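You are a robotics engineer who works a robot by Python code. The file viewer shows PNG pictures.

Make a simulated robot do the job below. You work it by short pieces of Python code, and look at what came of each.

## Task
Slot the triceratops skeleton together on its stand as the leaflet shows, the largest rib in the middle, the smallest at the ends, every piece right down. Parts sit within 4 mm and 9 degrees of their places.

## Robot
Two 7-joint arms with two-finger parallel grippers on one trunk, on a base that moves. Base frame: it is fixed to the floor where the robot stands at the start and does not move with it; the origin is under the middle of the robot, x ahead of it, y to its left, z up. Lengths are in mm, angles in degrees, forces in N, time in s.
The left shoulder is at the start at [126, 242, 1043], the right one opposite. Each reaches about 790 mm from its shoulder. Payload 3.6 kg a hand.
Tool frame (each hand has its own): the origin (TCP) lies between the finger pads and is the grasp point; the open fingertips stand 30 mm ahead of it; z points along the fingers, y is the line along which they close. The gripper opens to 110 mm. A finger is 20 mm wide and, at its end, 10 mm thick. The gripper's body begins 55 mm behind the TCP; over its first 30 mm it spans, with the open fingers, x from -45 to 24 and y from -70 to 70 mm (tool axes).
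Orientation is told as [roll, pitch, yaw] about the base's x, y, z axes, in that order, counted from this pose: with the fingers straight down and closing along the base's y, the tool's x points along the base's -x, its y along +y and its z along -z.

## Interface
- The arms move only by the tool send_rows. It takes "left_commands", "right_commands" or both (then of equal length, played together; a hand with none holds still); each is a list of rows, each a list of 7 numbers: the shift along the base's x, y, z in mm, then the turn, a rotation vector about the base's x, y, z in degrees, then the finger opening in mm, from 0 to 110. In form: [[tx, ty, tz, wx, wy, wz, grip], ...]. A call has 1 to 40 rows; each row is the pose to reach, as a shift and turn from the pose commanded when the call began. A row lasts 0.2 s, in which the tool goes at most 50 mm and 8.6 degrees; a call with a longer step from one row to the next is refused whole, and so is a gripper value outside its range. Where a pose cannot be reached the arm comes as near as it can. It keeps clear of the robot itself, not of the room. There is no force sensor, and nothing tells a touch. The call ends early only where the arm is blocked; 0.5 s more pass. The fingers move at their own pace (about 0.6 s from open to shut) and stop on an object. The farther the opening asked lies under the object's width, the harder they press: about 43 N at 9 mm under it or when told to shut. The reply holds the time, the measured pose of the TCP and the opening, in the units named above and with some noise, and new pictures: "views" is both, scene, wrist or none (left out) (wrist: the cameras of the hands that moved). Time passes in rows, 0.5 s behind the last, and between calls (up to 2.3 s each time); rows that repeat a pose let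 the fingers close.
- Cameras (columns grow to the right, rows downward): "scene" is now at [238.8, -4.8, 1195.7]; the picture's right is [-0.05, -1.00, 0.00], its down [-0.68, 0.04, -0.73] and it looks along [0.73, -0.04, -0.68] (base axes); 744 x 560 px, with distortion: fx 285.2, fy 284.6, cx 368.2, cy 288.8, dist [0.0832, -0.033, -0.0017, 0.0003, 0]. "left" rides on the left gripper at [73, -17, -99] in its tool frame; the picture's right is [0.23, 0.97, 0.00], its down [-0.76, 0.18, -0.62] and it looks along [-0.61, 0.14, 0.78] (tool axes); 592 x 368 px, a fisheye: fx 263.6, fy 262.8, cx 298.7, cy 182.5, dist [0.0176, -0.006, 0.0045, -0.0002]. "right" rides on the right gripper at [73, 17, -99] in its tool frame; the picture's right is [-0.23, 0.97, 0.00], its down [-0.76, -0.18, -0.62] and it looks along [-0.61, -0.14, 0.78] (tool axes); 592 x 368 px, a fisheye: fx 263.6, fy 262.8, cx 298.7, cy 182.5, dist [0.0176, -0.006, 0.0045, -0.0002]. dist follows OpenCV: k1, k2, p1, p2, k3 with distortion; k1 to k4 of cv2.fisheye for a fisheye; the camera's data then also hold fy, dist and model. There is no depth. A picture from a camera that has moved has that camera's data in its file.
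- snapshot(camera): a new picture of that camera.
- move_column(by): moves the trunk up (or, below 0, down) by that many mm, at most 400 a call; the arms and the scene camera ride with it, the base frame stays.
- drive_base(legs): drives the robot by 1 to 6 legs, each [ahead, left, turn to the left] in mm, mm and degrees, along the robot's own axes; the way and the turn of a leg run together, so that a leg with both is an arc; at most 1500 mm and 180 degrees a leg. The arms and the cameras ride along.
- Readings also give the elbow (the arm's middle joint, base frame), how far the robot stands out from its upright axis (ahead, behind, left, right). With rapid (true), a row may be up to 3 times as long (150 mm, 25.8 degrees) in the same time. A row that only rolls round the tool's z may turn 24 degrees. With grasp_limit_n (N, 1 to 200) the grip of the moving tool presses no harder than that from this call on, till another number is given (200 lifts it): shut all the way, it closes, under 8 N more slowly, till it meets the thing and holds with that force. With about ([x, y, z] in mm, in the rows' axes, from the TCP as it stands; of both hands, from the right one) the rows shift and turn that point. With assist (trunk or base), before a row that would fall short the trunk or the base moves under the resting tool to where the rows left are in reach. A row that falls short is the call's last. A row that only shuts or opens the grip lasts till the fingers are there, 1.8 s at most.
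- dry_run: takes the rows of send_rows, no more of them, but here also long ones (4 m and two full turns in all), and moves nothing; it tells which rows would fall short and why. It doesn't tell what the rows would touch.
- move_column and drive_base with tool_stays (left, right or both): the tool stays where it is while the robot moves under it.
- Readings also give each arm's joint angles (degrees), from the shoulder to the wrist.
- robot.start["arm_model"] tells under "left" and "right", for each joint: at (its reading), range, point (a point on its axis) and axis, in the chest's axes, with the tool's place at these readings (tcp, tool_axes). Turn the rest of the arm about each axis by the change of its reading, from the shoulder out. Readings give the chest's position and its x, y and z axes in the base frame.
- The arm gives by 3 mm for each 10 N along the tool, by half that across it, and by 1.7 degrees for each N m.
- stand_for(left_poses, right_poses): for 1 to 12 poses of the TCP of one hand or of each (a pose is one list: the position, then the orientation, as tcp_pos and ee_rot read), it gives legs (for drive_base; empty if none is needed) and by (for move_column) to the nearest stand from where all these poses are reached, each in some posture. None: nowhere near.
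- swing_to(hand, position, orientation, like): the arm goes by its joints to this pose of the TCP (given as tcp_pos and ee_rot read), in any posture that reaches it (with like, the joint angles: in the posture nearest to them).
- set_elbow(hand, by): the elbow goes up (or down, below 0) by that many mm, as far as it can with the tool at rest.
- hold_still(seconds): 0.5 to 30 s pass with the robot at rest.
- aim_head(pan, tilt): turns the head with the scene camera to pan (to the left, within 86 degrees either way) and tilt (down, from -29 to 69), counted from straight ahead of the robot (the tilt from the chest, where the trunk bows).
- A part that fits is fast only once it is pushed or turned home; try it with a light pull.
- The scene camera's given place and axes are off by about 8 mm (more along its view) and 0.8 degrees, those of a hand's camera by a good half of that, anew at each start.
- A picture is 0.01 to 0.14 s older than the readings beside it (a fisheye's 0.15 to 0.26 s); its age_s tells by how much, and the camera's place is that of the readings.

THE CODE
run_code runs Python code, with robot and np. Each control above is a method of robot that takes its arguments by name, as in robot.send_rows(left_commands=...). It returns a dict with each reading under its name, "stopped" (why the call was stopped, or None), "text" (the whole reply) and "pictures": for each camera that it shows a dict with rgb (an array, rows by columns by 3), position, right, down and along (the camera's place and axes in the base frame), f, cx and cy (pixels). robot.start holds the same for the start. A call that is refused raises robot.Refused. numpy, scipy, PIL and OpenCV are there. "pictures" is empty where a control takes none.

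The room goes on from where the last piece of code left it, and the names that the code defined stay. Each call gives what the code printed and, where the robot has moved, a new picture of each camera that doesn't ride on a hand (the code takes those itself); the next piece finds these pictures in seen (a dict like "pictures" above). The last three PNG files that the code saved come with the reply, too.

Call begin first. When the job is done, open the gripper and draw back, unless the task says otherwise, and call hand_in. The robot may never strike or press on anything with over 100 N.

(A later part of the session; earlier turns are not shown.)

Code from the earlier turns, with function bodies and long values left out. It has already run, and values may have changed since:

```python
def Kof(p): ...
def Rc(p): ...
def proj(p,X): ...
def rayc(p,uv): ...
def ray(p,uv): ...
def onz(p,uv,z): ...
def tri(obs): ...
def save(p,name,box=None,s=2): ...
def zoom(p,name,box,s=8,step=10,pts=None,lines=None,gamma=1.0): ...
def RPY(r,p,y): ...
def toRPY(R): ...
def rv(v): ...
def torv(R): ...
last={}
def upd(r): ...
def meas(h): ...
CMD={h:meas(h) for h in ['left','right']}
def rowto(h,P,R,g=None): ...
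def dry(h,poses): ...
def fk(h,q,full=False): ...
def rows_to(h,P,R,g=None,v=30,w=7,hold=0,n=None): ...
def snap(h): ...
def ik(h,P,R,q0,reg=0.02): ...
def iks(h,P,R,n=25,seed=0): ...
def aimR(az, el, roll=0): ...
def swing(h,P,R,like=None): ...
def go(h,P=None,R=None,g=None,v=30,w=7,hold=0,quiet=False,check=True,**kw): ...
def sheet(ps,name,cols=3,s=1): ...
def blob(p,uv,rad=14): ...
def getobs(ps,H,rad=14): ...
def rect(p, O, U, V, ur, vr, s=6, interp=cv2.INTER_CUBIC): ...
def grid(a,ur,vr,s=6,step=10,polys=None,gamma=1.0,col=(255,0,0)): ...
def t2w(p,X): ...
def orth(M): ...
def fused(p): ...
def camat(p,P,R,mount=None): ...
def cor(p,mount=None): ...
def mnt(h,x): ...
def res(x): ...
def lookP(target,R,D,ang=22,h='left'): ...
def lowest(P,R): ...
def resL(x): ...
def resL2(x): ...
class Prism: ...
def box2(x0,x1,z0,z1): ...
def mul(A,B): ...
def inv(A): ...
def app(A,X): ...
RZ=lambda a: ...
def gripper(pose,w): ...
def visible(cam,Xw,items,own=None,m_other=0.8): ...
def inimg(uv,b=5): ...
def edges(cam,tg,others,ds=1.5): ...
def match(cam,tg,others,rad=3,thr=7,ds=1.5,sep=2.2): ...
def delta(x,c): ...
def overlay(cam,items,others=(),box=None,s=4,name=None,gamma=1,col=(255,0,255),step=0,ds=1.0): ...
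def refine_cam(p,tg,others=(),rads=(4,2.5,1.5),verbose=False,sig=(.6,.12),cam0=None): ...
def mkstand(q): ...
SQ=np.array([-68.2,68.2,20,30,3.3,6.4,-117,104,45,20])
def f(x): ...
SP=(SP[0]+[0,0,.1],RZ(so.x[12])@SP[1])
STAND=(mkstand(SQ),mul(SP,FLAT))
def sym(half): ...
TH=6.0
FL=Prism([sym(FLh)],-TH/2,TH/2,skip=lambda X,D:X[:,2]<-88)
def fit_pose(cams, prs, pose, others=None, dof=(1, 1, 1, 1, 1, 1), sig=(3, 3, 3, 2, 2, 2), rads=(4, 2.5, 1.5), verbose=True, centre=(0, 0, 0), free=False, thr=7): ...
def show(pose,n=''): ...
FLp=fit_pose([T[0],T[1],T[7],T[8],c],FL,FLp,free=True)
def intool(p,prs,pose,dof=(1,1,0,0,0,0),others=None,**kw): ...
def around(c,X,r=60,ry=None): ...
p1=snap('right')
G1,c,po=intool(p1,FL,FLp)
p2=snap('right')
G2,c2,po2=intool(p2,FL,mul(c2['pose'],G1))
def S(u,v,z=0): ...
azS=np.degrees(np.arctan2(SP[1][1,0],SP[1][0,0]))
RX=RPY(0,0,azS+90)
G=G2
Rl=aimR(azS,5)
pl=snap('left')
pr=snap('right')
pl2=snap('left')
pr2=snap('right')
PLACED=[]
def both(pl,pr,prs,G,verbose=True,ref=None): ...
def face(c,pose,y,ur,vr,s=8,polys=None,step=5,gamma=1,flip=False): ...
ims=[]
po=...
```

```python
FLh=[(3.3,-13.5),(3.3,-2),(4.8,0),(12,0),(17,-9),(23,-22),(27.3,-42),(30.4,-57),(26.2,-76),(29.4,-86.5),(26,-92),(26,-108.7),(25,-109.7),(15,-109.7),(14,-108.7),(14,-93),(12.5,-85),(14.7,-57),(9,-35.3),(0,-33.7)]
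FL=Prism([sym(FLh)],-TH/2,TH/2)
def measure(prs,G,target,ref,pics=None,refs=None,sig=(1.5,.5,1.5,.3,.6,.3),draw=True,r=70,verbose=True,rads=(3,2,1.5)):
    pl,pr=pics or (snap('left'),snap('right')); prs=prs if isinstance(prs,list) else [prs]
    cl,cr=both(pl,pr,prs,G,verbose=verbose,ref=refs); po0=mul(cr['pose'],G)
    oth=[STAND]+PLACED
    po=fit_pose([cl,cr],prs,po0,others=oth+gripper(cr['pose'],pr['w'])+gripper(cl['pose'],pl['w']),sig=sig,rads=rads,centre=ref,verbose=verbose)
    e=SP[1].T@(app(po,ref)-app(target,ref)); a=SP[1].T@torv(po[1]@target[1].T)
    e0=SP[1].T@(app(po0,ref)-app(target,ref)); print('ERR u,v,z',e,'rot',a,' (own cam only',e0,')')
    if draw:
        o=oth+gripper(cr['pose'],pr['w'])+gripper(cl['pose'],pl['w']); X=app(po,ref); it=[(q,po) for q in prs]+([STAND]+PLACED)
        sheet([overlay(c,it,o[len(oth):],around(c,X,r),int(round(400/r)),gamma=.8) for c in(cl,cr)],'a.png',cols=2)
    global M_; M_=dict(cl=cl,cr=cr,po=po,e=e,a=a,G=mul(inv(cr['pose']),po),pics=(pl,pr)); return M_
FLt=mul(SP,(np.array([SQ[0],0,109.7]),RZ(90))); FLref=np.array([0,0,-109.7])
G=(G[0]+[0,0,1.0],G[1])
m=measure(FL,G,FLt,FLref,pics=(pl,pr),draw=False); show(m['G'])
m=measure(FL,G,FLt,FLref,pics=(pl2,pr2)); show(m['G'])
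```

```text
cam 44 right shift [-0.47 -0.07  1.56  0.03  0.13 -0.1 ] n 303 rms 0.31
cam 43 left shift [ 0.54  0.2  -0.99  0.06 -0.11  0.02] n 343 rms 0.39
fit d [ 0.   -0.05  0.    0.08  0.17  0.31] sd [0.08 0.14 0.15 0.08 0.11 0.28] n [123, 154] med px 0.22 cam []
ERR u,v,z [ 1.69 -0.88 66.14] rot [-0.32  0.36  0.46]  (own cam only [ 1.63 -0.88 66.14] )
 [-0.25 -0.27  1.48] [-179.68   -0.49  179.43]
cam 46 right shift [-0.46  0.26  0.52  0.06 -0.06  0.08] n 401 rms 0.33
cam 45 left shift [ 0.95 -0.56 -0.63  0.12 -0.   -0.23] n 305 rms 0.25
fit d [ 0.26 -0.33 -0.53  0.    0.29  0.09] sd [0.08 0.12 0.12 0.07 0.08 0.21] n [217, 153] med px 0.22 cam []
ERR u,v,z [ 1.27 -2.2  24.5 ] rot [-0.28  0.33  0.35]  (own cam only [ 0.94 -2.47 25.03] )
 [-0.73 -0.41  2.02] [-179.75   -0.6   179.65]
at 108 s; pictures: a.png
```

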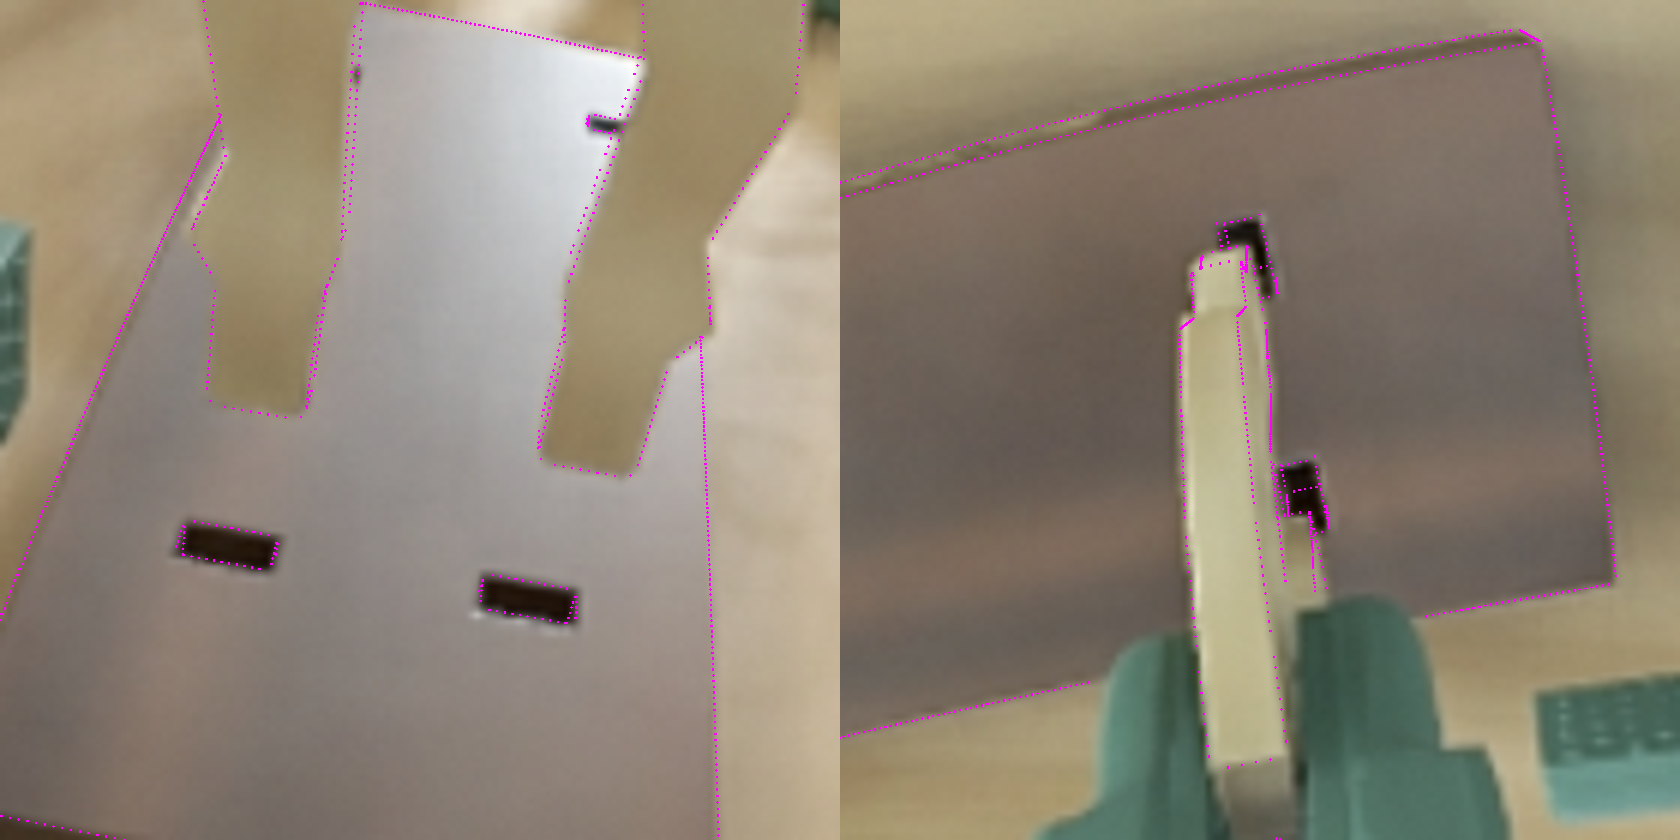

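```python
def nudge(m,ref,h,gain=1.,rot=1.,v=8,hold=3):
    P,R=CMD['right']; X=app(m['po'],ref); dR=rv(-rot*(SP[1]@m['a']))
    d=SP[1]@np.array([-gain*m['e'][0],-gain*m['e'][1],h-m['e'][2]])
    go('right',X+dR@(P-X)+d,dR@R,v=v,hold=hold,check=False)
nudge(m,FLref,5); G=m['G']
m=measure(FL,G,FLt,FLref,r=50)
```

```text
right at [718.5 316.1 919.3] [0.  0.  9.9] err [ 0.07 -1.05  0.34] [ 0.27  0.33 -0.08] w 5.5 stop None
cam 48 right shift [-0.81 -0.69  0.69  0.07 -0.02 -0.  ] n 390 rms 0.37
cam 47 left shift [ 0.92 -0.46 -0.71 -0.02 -0.02 -0.19] n 233 rms 0.3
fit d [-0.32  0.11 -0.39  0.   -0.28  0.03] sd [0.09 0.12 0.1  0.07 0.08 0.19] n [256, 147] med px 0.22 cam []
ERR u,v,z [-0.22  0.15  4.14] rot [-0.19  0.34 -0.14]  (own cam only [-0.1   0.48  4.53] )
at 109 s; pictures: scene, a.png
```

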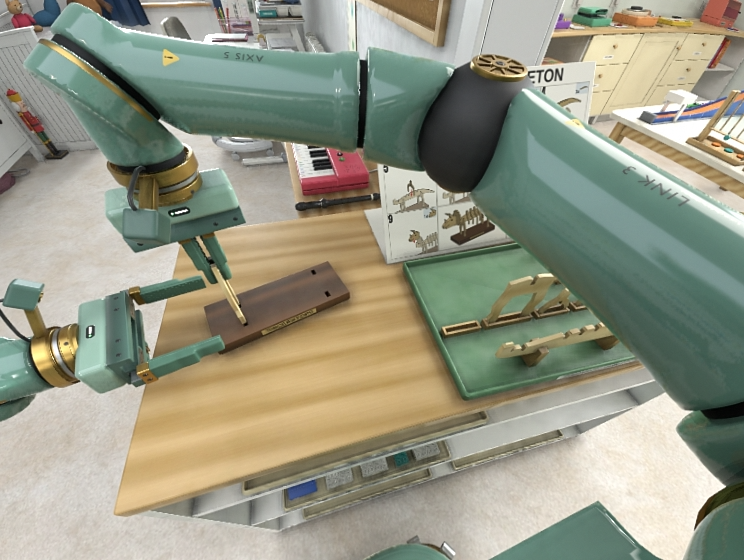

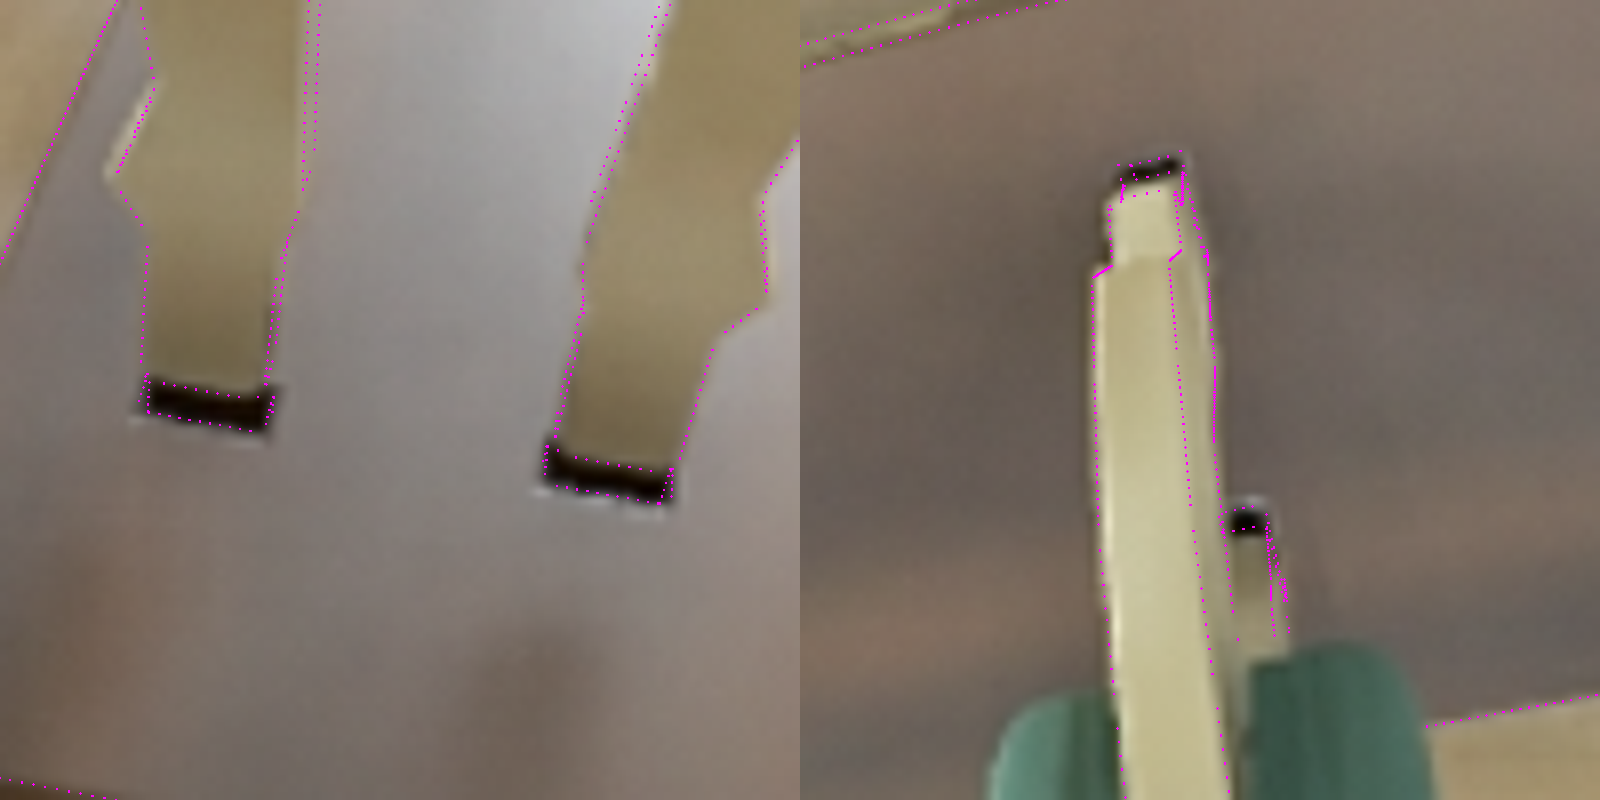

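```python
nudge(m,FLref,-4,gain=.5,rot=0,v=2); G=m['G']
m=measure(FL,G,FLt,FLref,r=50)
```

```text
right at [717.5 315.7 913.7] [ 0.  -0.1  9.7] err [-0.88 -1.33  2.88] [ 0.29  0.24 -0.28] w 5.5 stop None
cam 50 right shift [-0.48 -0.66  1.3   0.22 -0.05  0.06] n 377 rms 0.32
cam 49 left shift [ 0.85 -0.62 -0.7   0.05 -0.02 -0.23] n 202 rms 0.2
fit d [0.14 0.23 0.21 0.09 0.18 0.45] sd [0.09 0.16 0.12 0.08 0.09 0.29] n [228, 154] med px 0.23 cam []
ERR u,v,z [-1.08 -0.17 -0.21] rot [-0.29  0.49  0.27]  (own cam only [-0.85 -0.31 -0.42] )
at 111 s; pictures: scene, a.png
```

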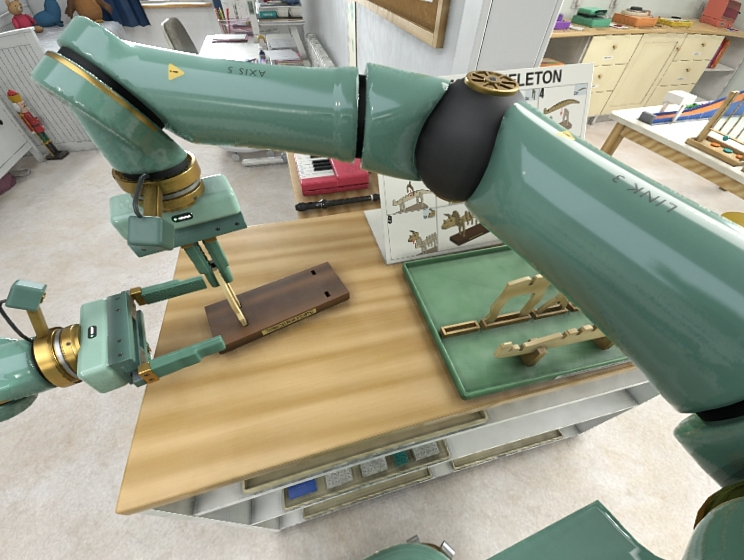

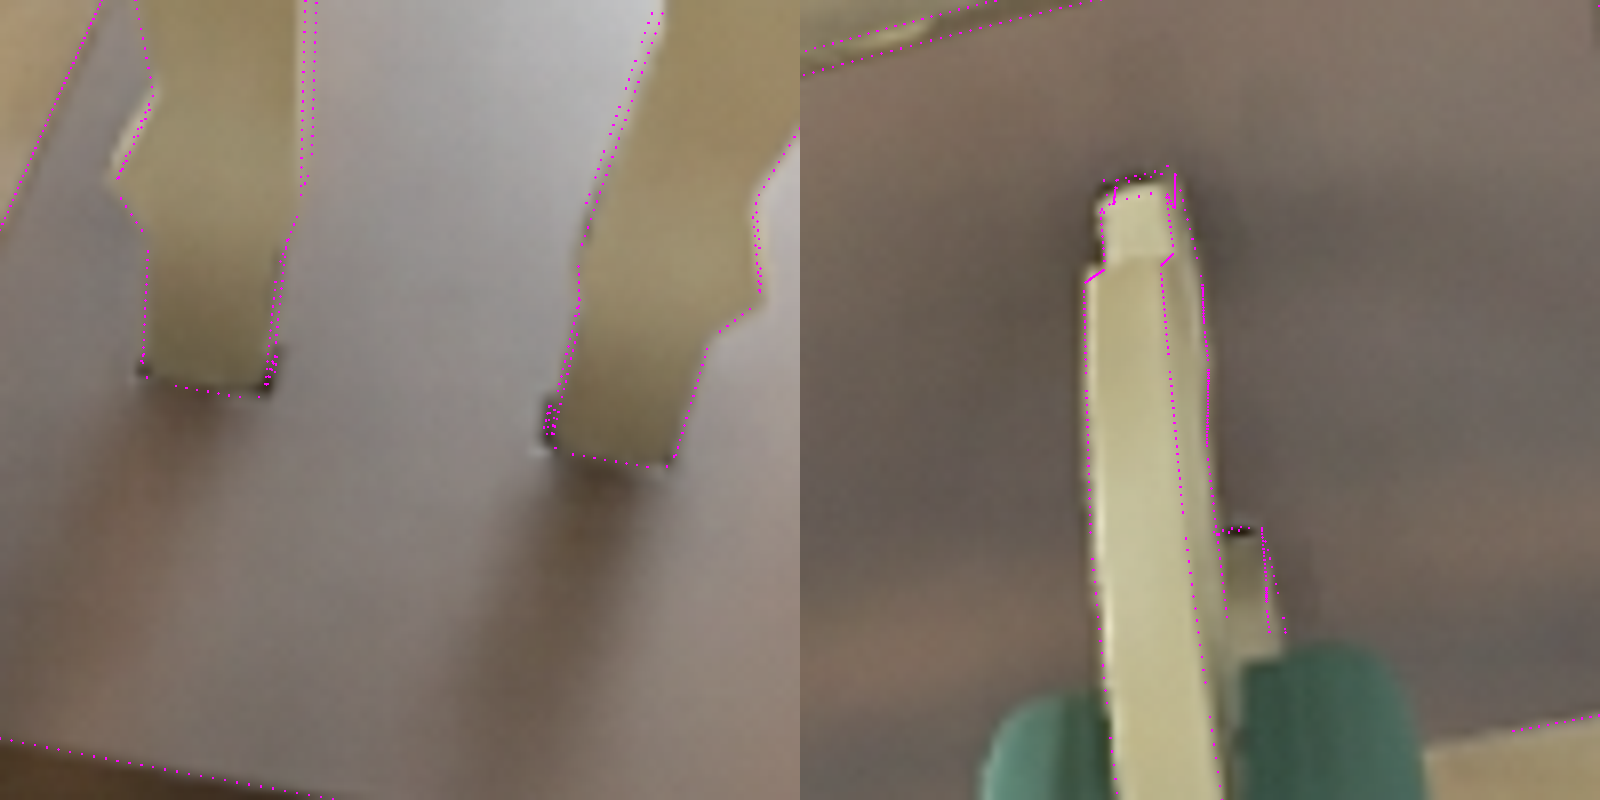

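```python
def mv(du=0,dv=0,dz=0,rot=None,v=2,hold=3,quiet=False,**kw):
    P,R=CMD['right']; go('right',P+SP[1]@np.array([du,dv,dz],float),R if rot is None else rv(SP[1]@np.array(rot,float))@R,v=v,hold=hold,check=False,quiet=quiet,**kw)
mv(dz=3,hold=0); mv(du=1.0); G=m['G']
m=measure(FL,G,FLt,FLref,r=50)
```

```text
right at [716.8 316.2 913.5] [-0.1  0.   9.7] err [-1.58 -0.83 -0.32] [ 0.17  0.32 -0.28] w 5.5 stop None
right at [717.7 317.1 913.9] [ 0.  -0.1  9.7] err [-0.86  1.05  0.08] [ 0.29  0.24 -0.28] w 5.5 stop None
cam 52 right shift [-0.05 -1.41  1.66  0.21 -0.12  0.07] n 385 rms 0.31
cam 51 left shift [ 1.05 -0.53 -0.56  0.04 -0.01 -0.16] n 203 rms 0.24
fit d [ 0.1   0.04  0.03  0.01 -0.03  0.07] sd [0.09 0.13 0.11 0.08 0.08 0.2 ] n [225, 159] med px 0.21 cam []
ERR u,v,z [-0.63  0.97 -0.13] rot [-0.22  0.54  0.38]  (own cam only [-0.59  0.87 -0.16] )
at 113 s; pictures: scene, a.png
```

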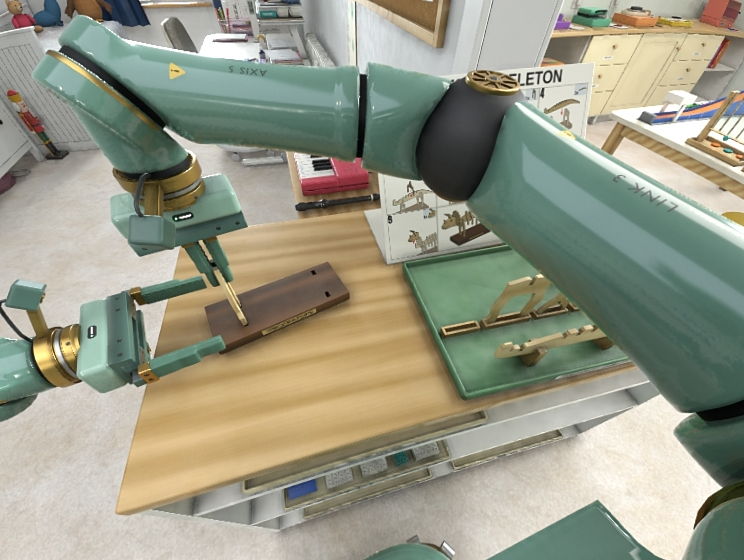

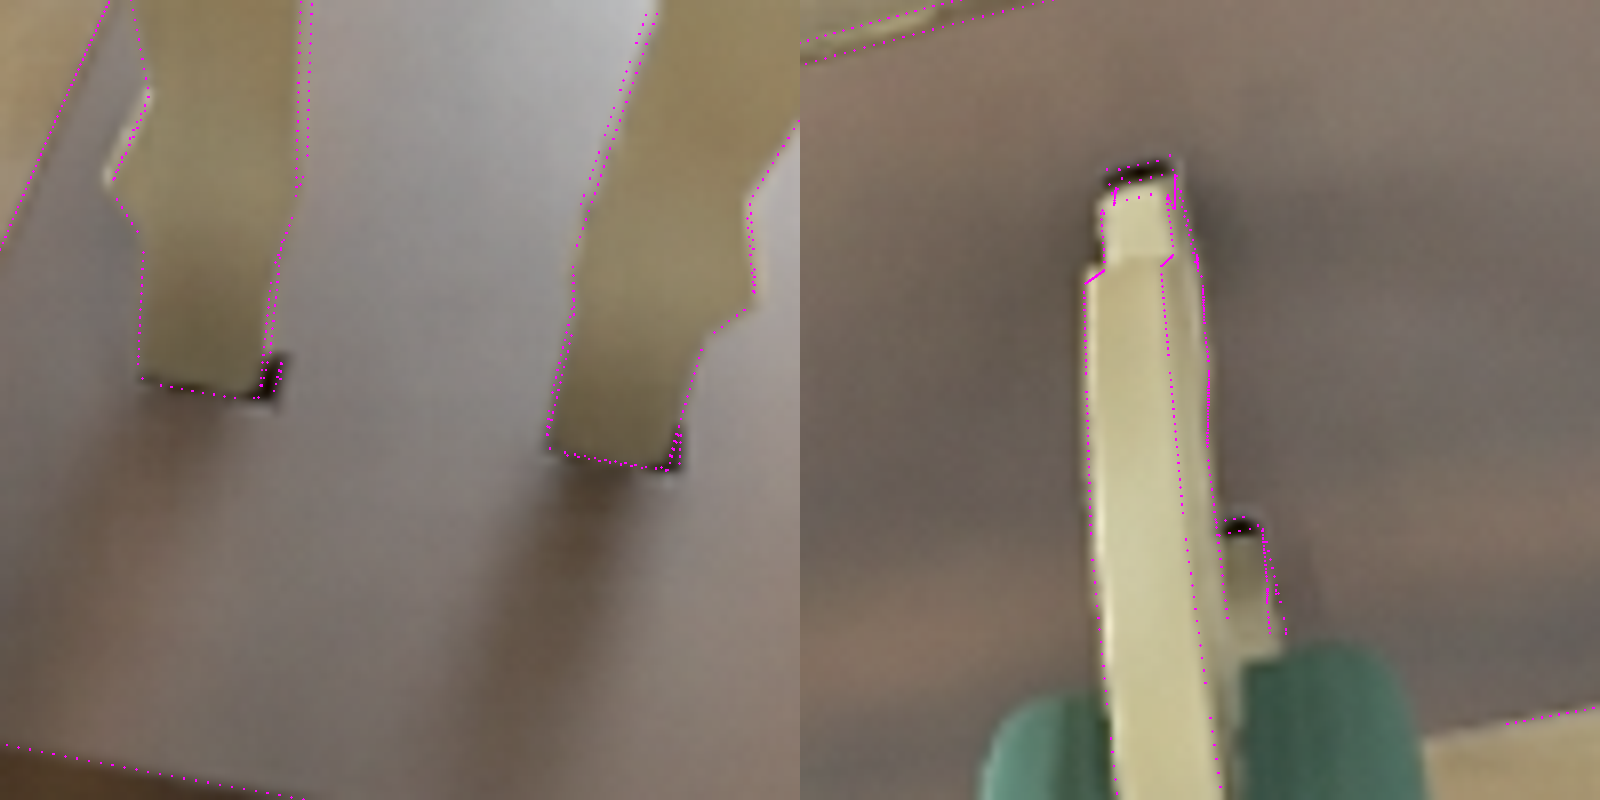

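```python
for i in range(4):
    e=m['e']; mv(du=-e[0]*.9,dv=-e[1]*.9,dz=-0.3,hold=2); print(last['right_joint angles'])
    m=measure(FL,G,FLt,FLref,r=50,verbose=False)
    if m['e'][2]<-0.9: break
```

```text
right at [716.6 314.9 914.3] [-0.1 -0.1  9.7] err [-1.2  -0.44  0.78] [ 0.19  0.22 -0.28] w 5.5 stop None
[112.8, -1.3, -86.5, 71.2, -124.9, 116.5, -155.9]
ERR u,v,z [ 0.17 -0.13 -0.29] rot [-0.11  0.66  0.47]  (own cam only [ 0.16 -0.17 -0.09] )
right at [716.7 314.4 914.4] [-0.2 -0.1  9.9] err [-1.19 -1.11  1.18] [ 0.09  0.2  -0.08] w 5.5 stop None
[112.9, -1.4, -86.7, 71.0, -124.8, 116.7, -156.1]
ERR u,v,z [ 1.27 -0.3  -0.12] rot [-0.32  0.28  0.29]  (own cam only [ 1.2  -0.28 -0.21] )
right at [717.6 314.  914.5] [-0.5 -0.1  9.7] err [-0.34 -2.68  1.58] [-0.2   0.15 -0.28] w 5.5 stop None
[113.1, -1.8, -86.9, 70.5, -124.8, 116.9, -156.2]
ERR u,v,z [ 0.92 -0.16 -0.16] rot [-0.43  0.06  0.24]  (own cam only [ 0.88 -0.16  0.02] )
right at [717.3 315.9 914.1] [-0.6  0.   9.7] err [-0.63 -1.62  1.48] [-0.32  0.23 -0.28] w 5.5 stop None
[113.1, -2.1, -87.0, 70.0, -124.8, 117.0, -156.5]
ERR u,v,z [ 0.17  0.15 -0.27] rot [-0.46 -0.02  0.39]  (own cam only [0.16 0.09 0.02] )
at 115 s; pictures: scene, a.png
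```

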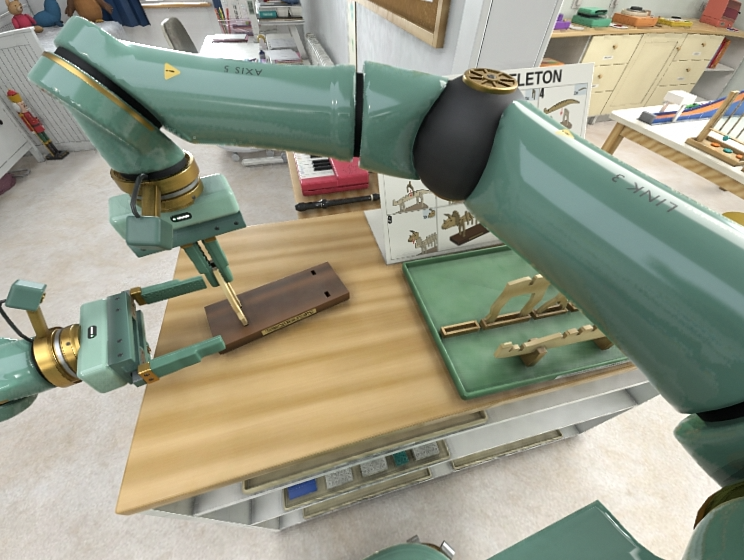

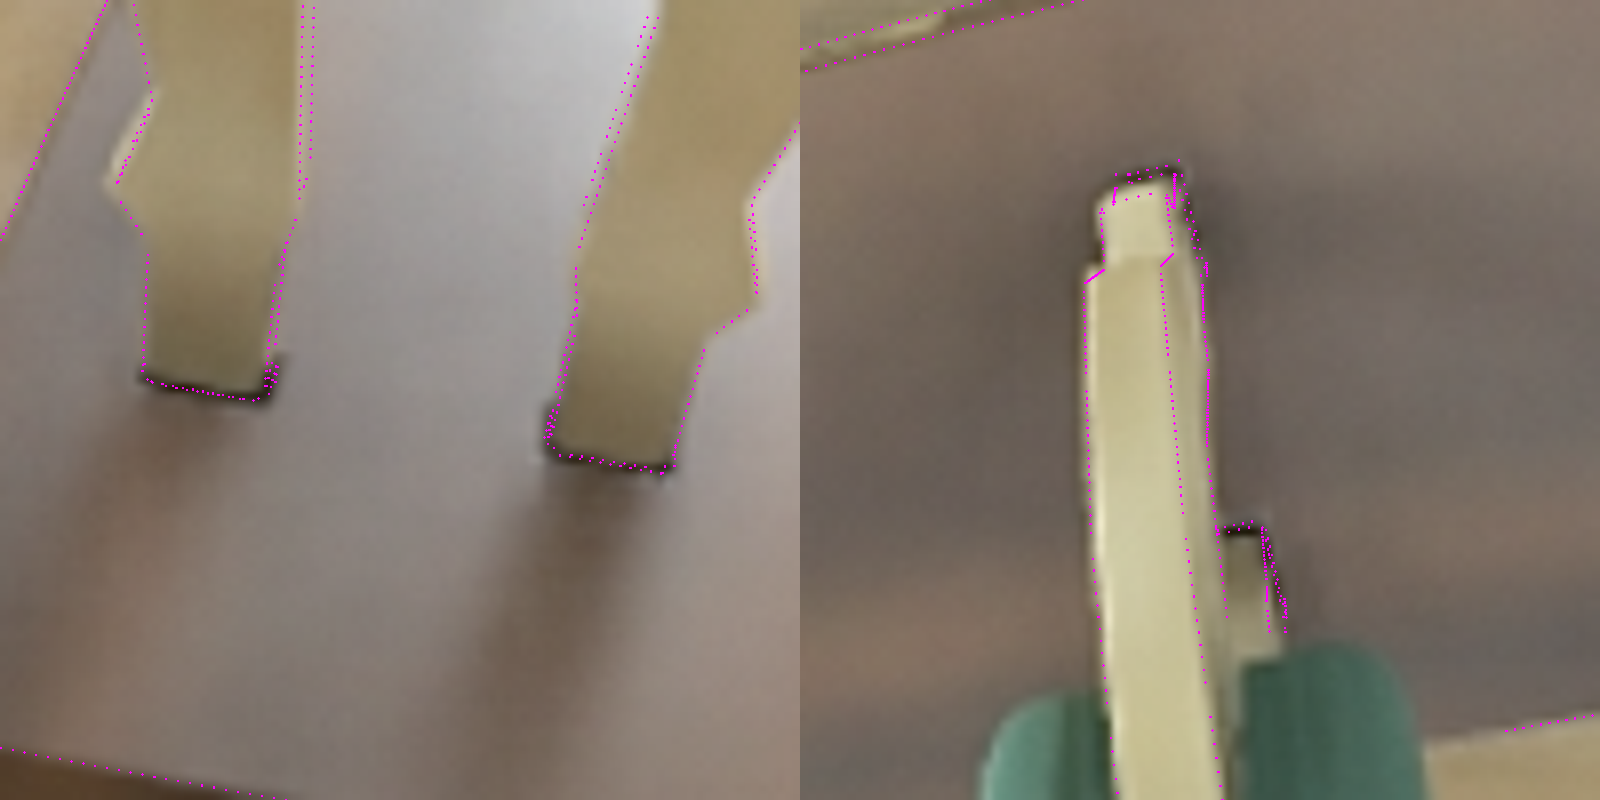

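```python
for i in range(3):
    e=m['e']; mv(du=-(e[0]+.35),dv=-e[1]*.7,dz=0,hold=2)
    m=measure(FL,G,FLt,FLref,r=50,verbose=False)
    if m['e'][2]<-0.9: break
```

```text
right at [716.7 317.4 913.5] [-0.6  0.   9.8] err [-1.04 -0.61  0.88] [-0.32  0.23 -0.18] w 5.5 stop None
ERR u,v,z [-0.29  0.39 -0.84] rot [-0.39 -0.3   0.47]  (own cam only [-0.49  0.23 -0.74] )
right at [716.6 317.4 913.5] [-0.6 -0.1  9.8] err [-0.86 -0.62  0.88] [-0.3   0.13 -0.18] w 5.5 stop None
ERR u,v,z [-0.4   0.09 -1.23] rot [-0.41 -0.22  0.46]  (own cam only [-0.56  0.08 -1.18] )
at 117 s; pictures: scene, a.png
```

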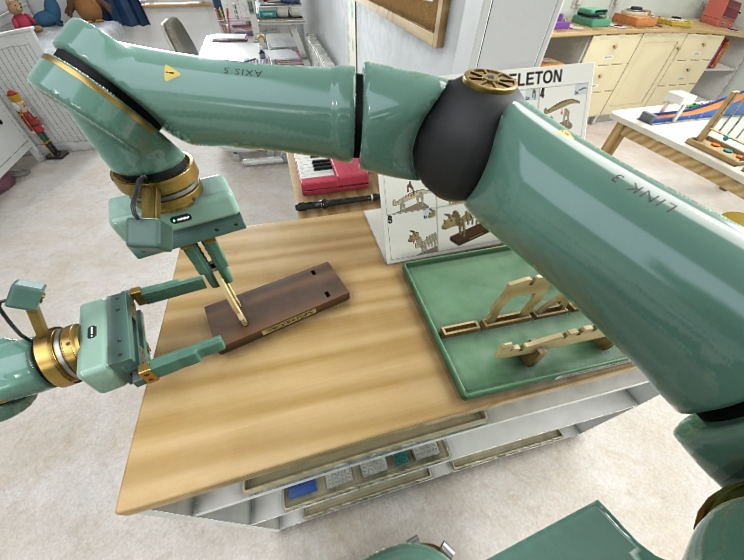

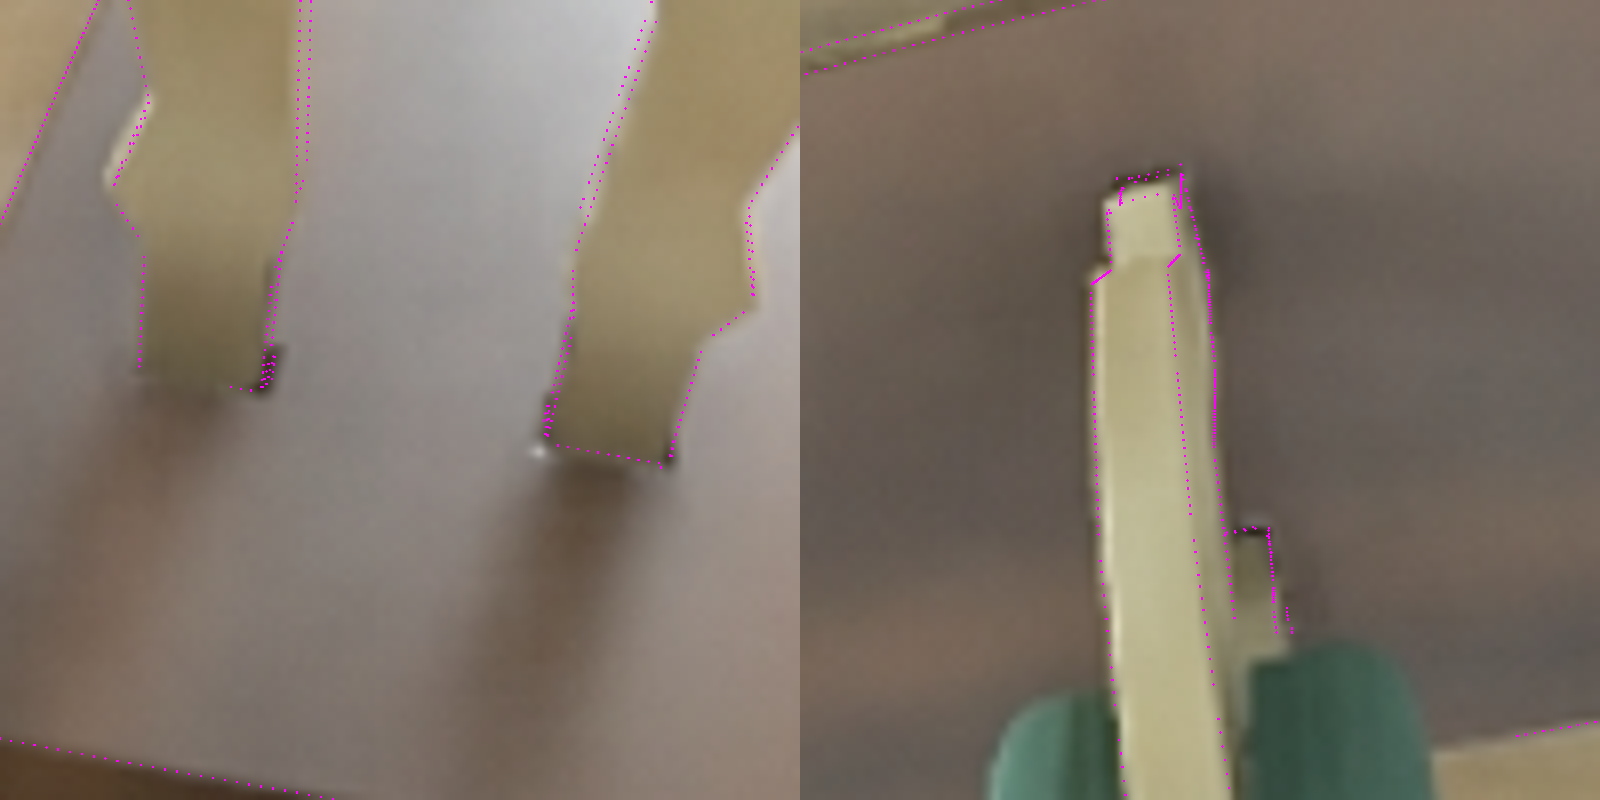

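```python
def push(prs,G,target,ref,steps,stop=2.5,**kw):
    global m
    lag=0
    for dz in steps:
        z0=m['e'][2]; mv(dz=-dz,hold=2); m=measure(prs,G,target,ref,verbose=False,**kw); lag+=dz-(z0-m['e'][2]); print('   lag',round(lag,1))
        if lag>stop: break
    return m
m=push(FL,G,FLt,FLref,[4,4,4,4],r=50)
```

```text
right at [716.  316.5 909.9] [-0.6 -0.1  9.8] err [-1.46 -1.52  1.28] [-0.3   0.13 -0.18] w 5.5 stop None
ERR u,v,z [-0.26 -0.43 -4.68] rot [-0.31 -0.22  0.57]  (own cam only [-0.42 -0.47 -4.87] )
   lag 0.5
right at [717.2 316.  905.3] [-0.6 -0.2  9.8] err [-0.26 -2.02  0.68] [-0.28  0.03 -0.18] w 5.5 stop None
ERR u,v,z [-0.23 -0.38 -8.66] rot [-0.22 -0.13  0.62]  (own cam only [-0.38 -0.49 -8.71] )
   lag 0.6
right at [714.8 315.6 901.7] [-0.6 -0.2  9.8] err [-2.66 -2.42  1.08] [-0.28  0.03 -0.18] w 5.5 stop None
ERR u,v,z [ -0.16  -0.53 -13.24] rot [-0.31 -0.21  0.47]  (own cam only [ -0.42  -0.51 -13.2 ] )
   lag -0.0
right at [716.9 316.3 897.3] [-0.5 -0.1  9.8] err [-0.56 -1.72  0.68] [-0.2   0.15 -0.18] w 5.5 stop None
ERR u,v,z [ -0.25  -0.67 -16.21] rot [-0.62 -0.09  0.59]  (own cam only [ -0.42  -0.51 -16.12] )
   lag 1.0
at 121 s; pictures: scene, a.png
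```

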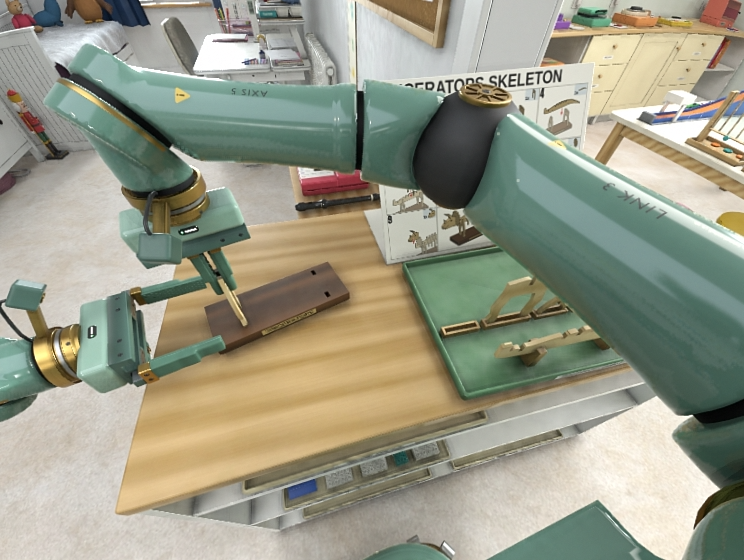

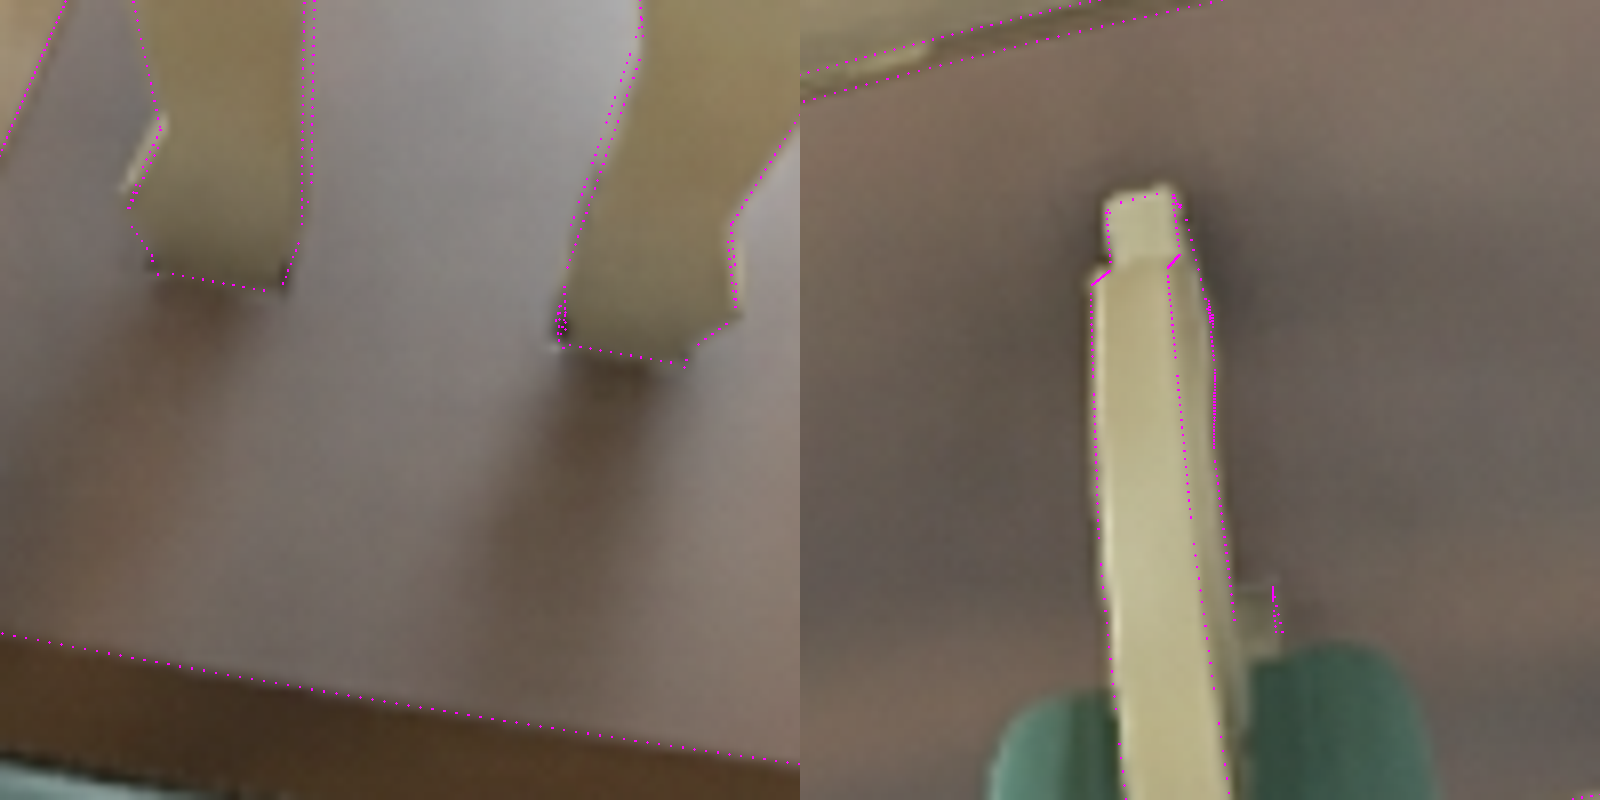

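```python
m=push(FL,G,FLt,FLref,[3,3],stop=9,r=50); show(m['G'])
```

```text
right at [716.7 316.3 897.2] [-0.5 -0.2  9.8] err [-0.76 -1.72  3.58] [-0.19  0.05 -0.18] w 5.5 stop None
ERR u,v,z [ -0.26  -0.75 -16.33] rot [-0.58 -0.07  0.51]  (own cam only [ -0.44  -0.5  -16.21] )
   lag 2.9
right at [716.6 316.3 897.2] [-0.5 -0.2  9.8] err [-0.86 -1.72  6.58] [-0.19  0.05 -0.18] w 5.5 stop None
ERR u,v,z [ -0.29  -0.79 -16.49] rot [-0.54 -0.04  0.62]  (own cam only [ -0.45  -0.52 -16.18] )
   lag 5.7
 [-0.83 -0.23  2.51] [-179.73   -0.89  179.01]
at 122 s; pictures: scene, a.png
```

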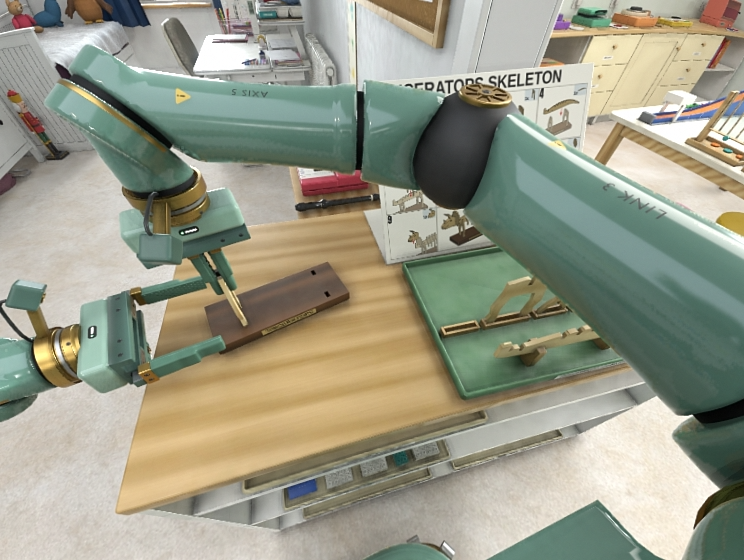

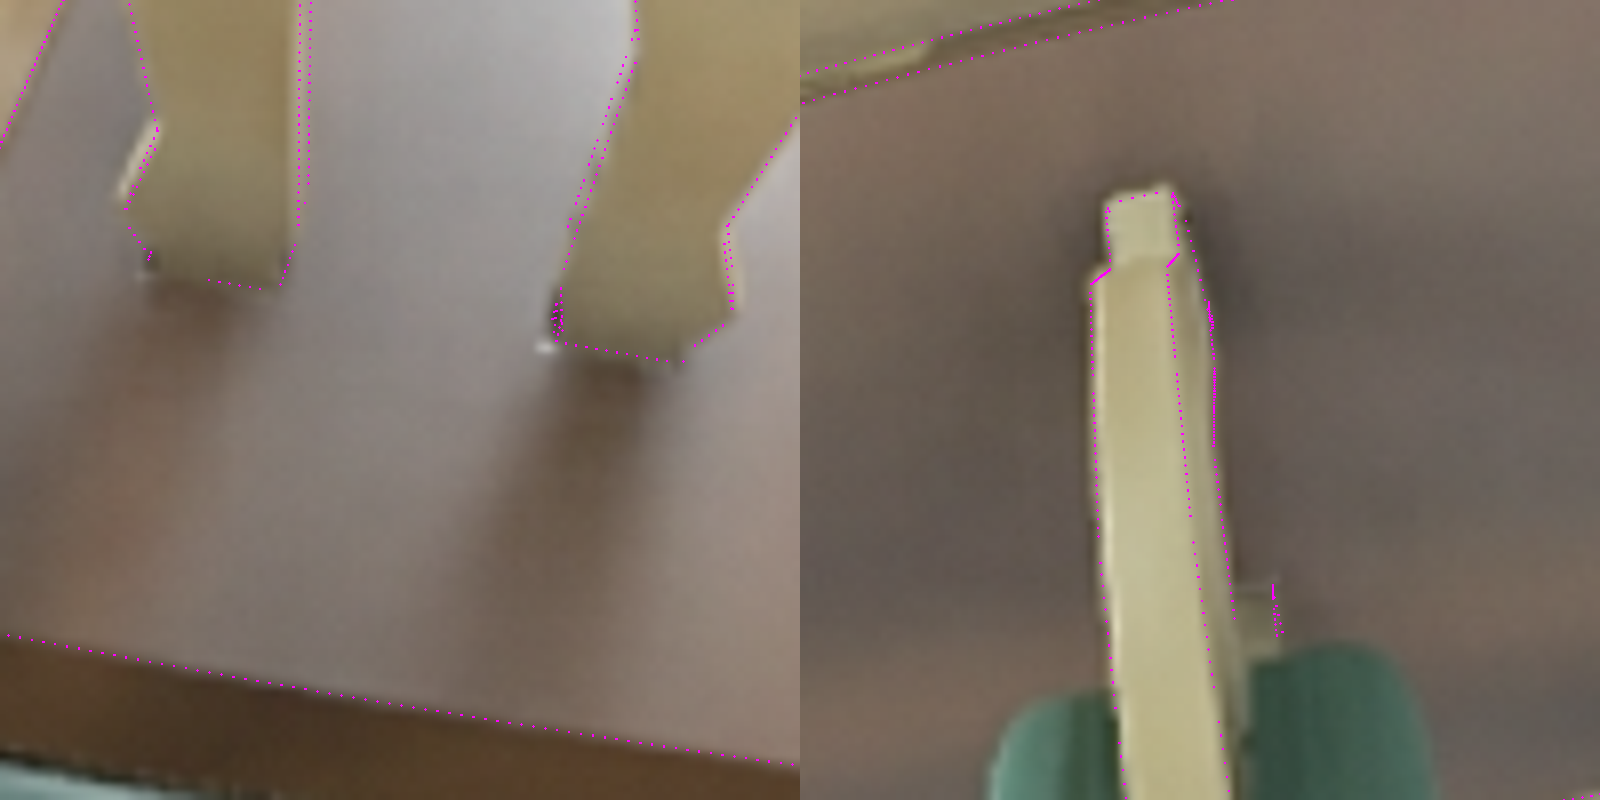

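```python
FLpose=m['po']
mv(dz=5.5,hold=1); go('right',g=14,hold=2,check=False); go('right',g=30,hold=1,check=False); mv(dz=50,v=10)
def look(prs,pose,tgt=None,ref=(0,0,0),sig=(1,1,1,2,1,1),centre=(0,0,0),pics=None,r=70,X=None,rads=(5,3,1.5),draw=True):
    pl,pr=pics or (snap('left'),snap('right')); prs=prs if isinstance(prs,list) else [prs]
    oth=[o for o in PLACED if not any(o[0] is q for q in prs)]; me=[(q,pose) for q in prs]
    gl=gripper(cor(pl)['pose'],pl['w']); gr=gripper(cor(pr)['pose'],pr['w'])
    cl=refine_cam(pl,[STAND],oth+me+gr,verbose=True); cr=refine_cam(pr,[STAND],oth+me+gl,verbose=True)
    po=fit_pose([cl,cr],prs,pose,others=[STAND]+oth+gl+gr,sig=sig,centre=centre,rads=rads); show(mul(inv(SP),po),'in stand')
    X=app(po,ref) if X is None else X
    if draw: sheet([overlay(c,[(q,po) for q in prs]+oth+[STAND],gl+gr,around(c,X,r),int(round(400/r)),gamma=.8) for c in(cl,cr)],'a.png',cols=2)
    global M_; M_=dict(cl=cl,cr=cr); return po
FLpose=look(FL,FLpose,ref=(0,0,-40),centre=(0,0,-102),sig=(.3,.3,.5,2,.5,.5),r=100)
```

```text
right at [716.8 316.7 897.3] [-0.7  0.   9.9] err [-0.66 -1.32  1.18] [-0.42  0.21 -0.08] w 5.5 stop None
right at [716.4 316.7 897.3] [-0.3 -0.3  9.9] err [-1.06 -1.32  1.18] [ 0.03 -0.01 -0.08] w 13.5 stop None
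right at [716.3 316.5 897.2] [-0.3 -0.3  9.9] err [-1.16 -1.52  1.08] [ 0.03 -0.01 -0.08] w 29.7 stop None
right at [717.  316.4 946.4] [-0.3 -0.3  9.9] err [-0.46 -1.62  0.28] [ 0.03 -0.01 -0.08] w 29.7 stop None
cam 77 left shift [ 1.05 -0.25 -0.4  -0.05  0.01 -0.26] n 242 rms 0.42
cam 78 right shift [ 0.01 -0.84  1.11  0.2   0.02  0.03] n 308 rms 0.32
fit d [ 0.16 -0.11  0.52  0.63 -0.18 -0.36] sd [0.13 0.14 0.1  0.1  0.11 0.17] n [197, 215] med px 0.18 cam []
in stand [-67.27   0.11  93.72] [ 0.58  0.36 90.26]
at 127 s; pictures: scene, a.png
```

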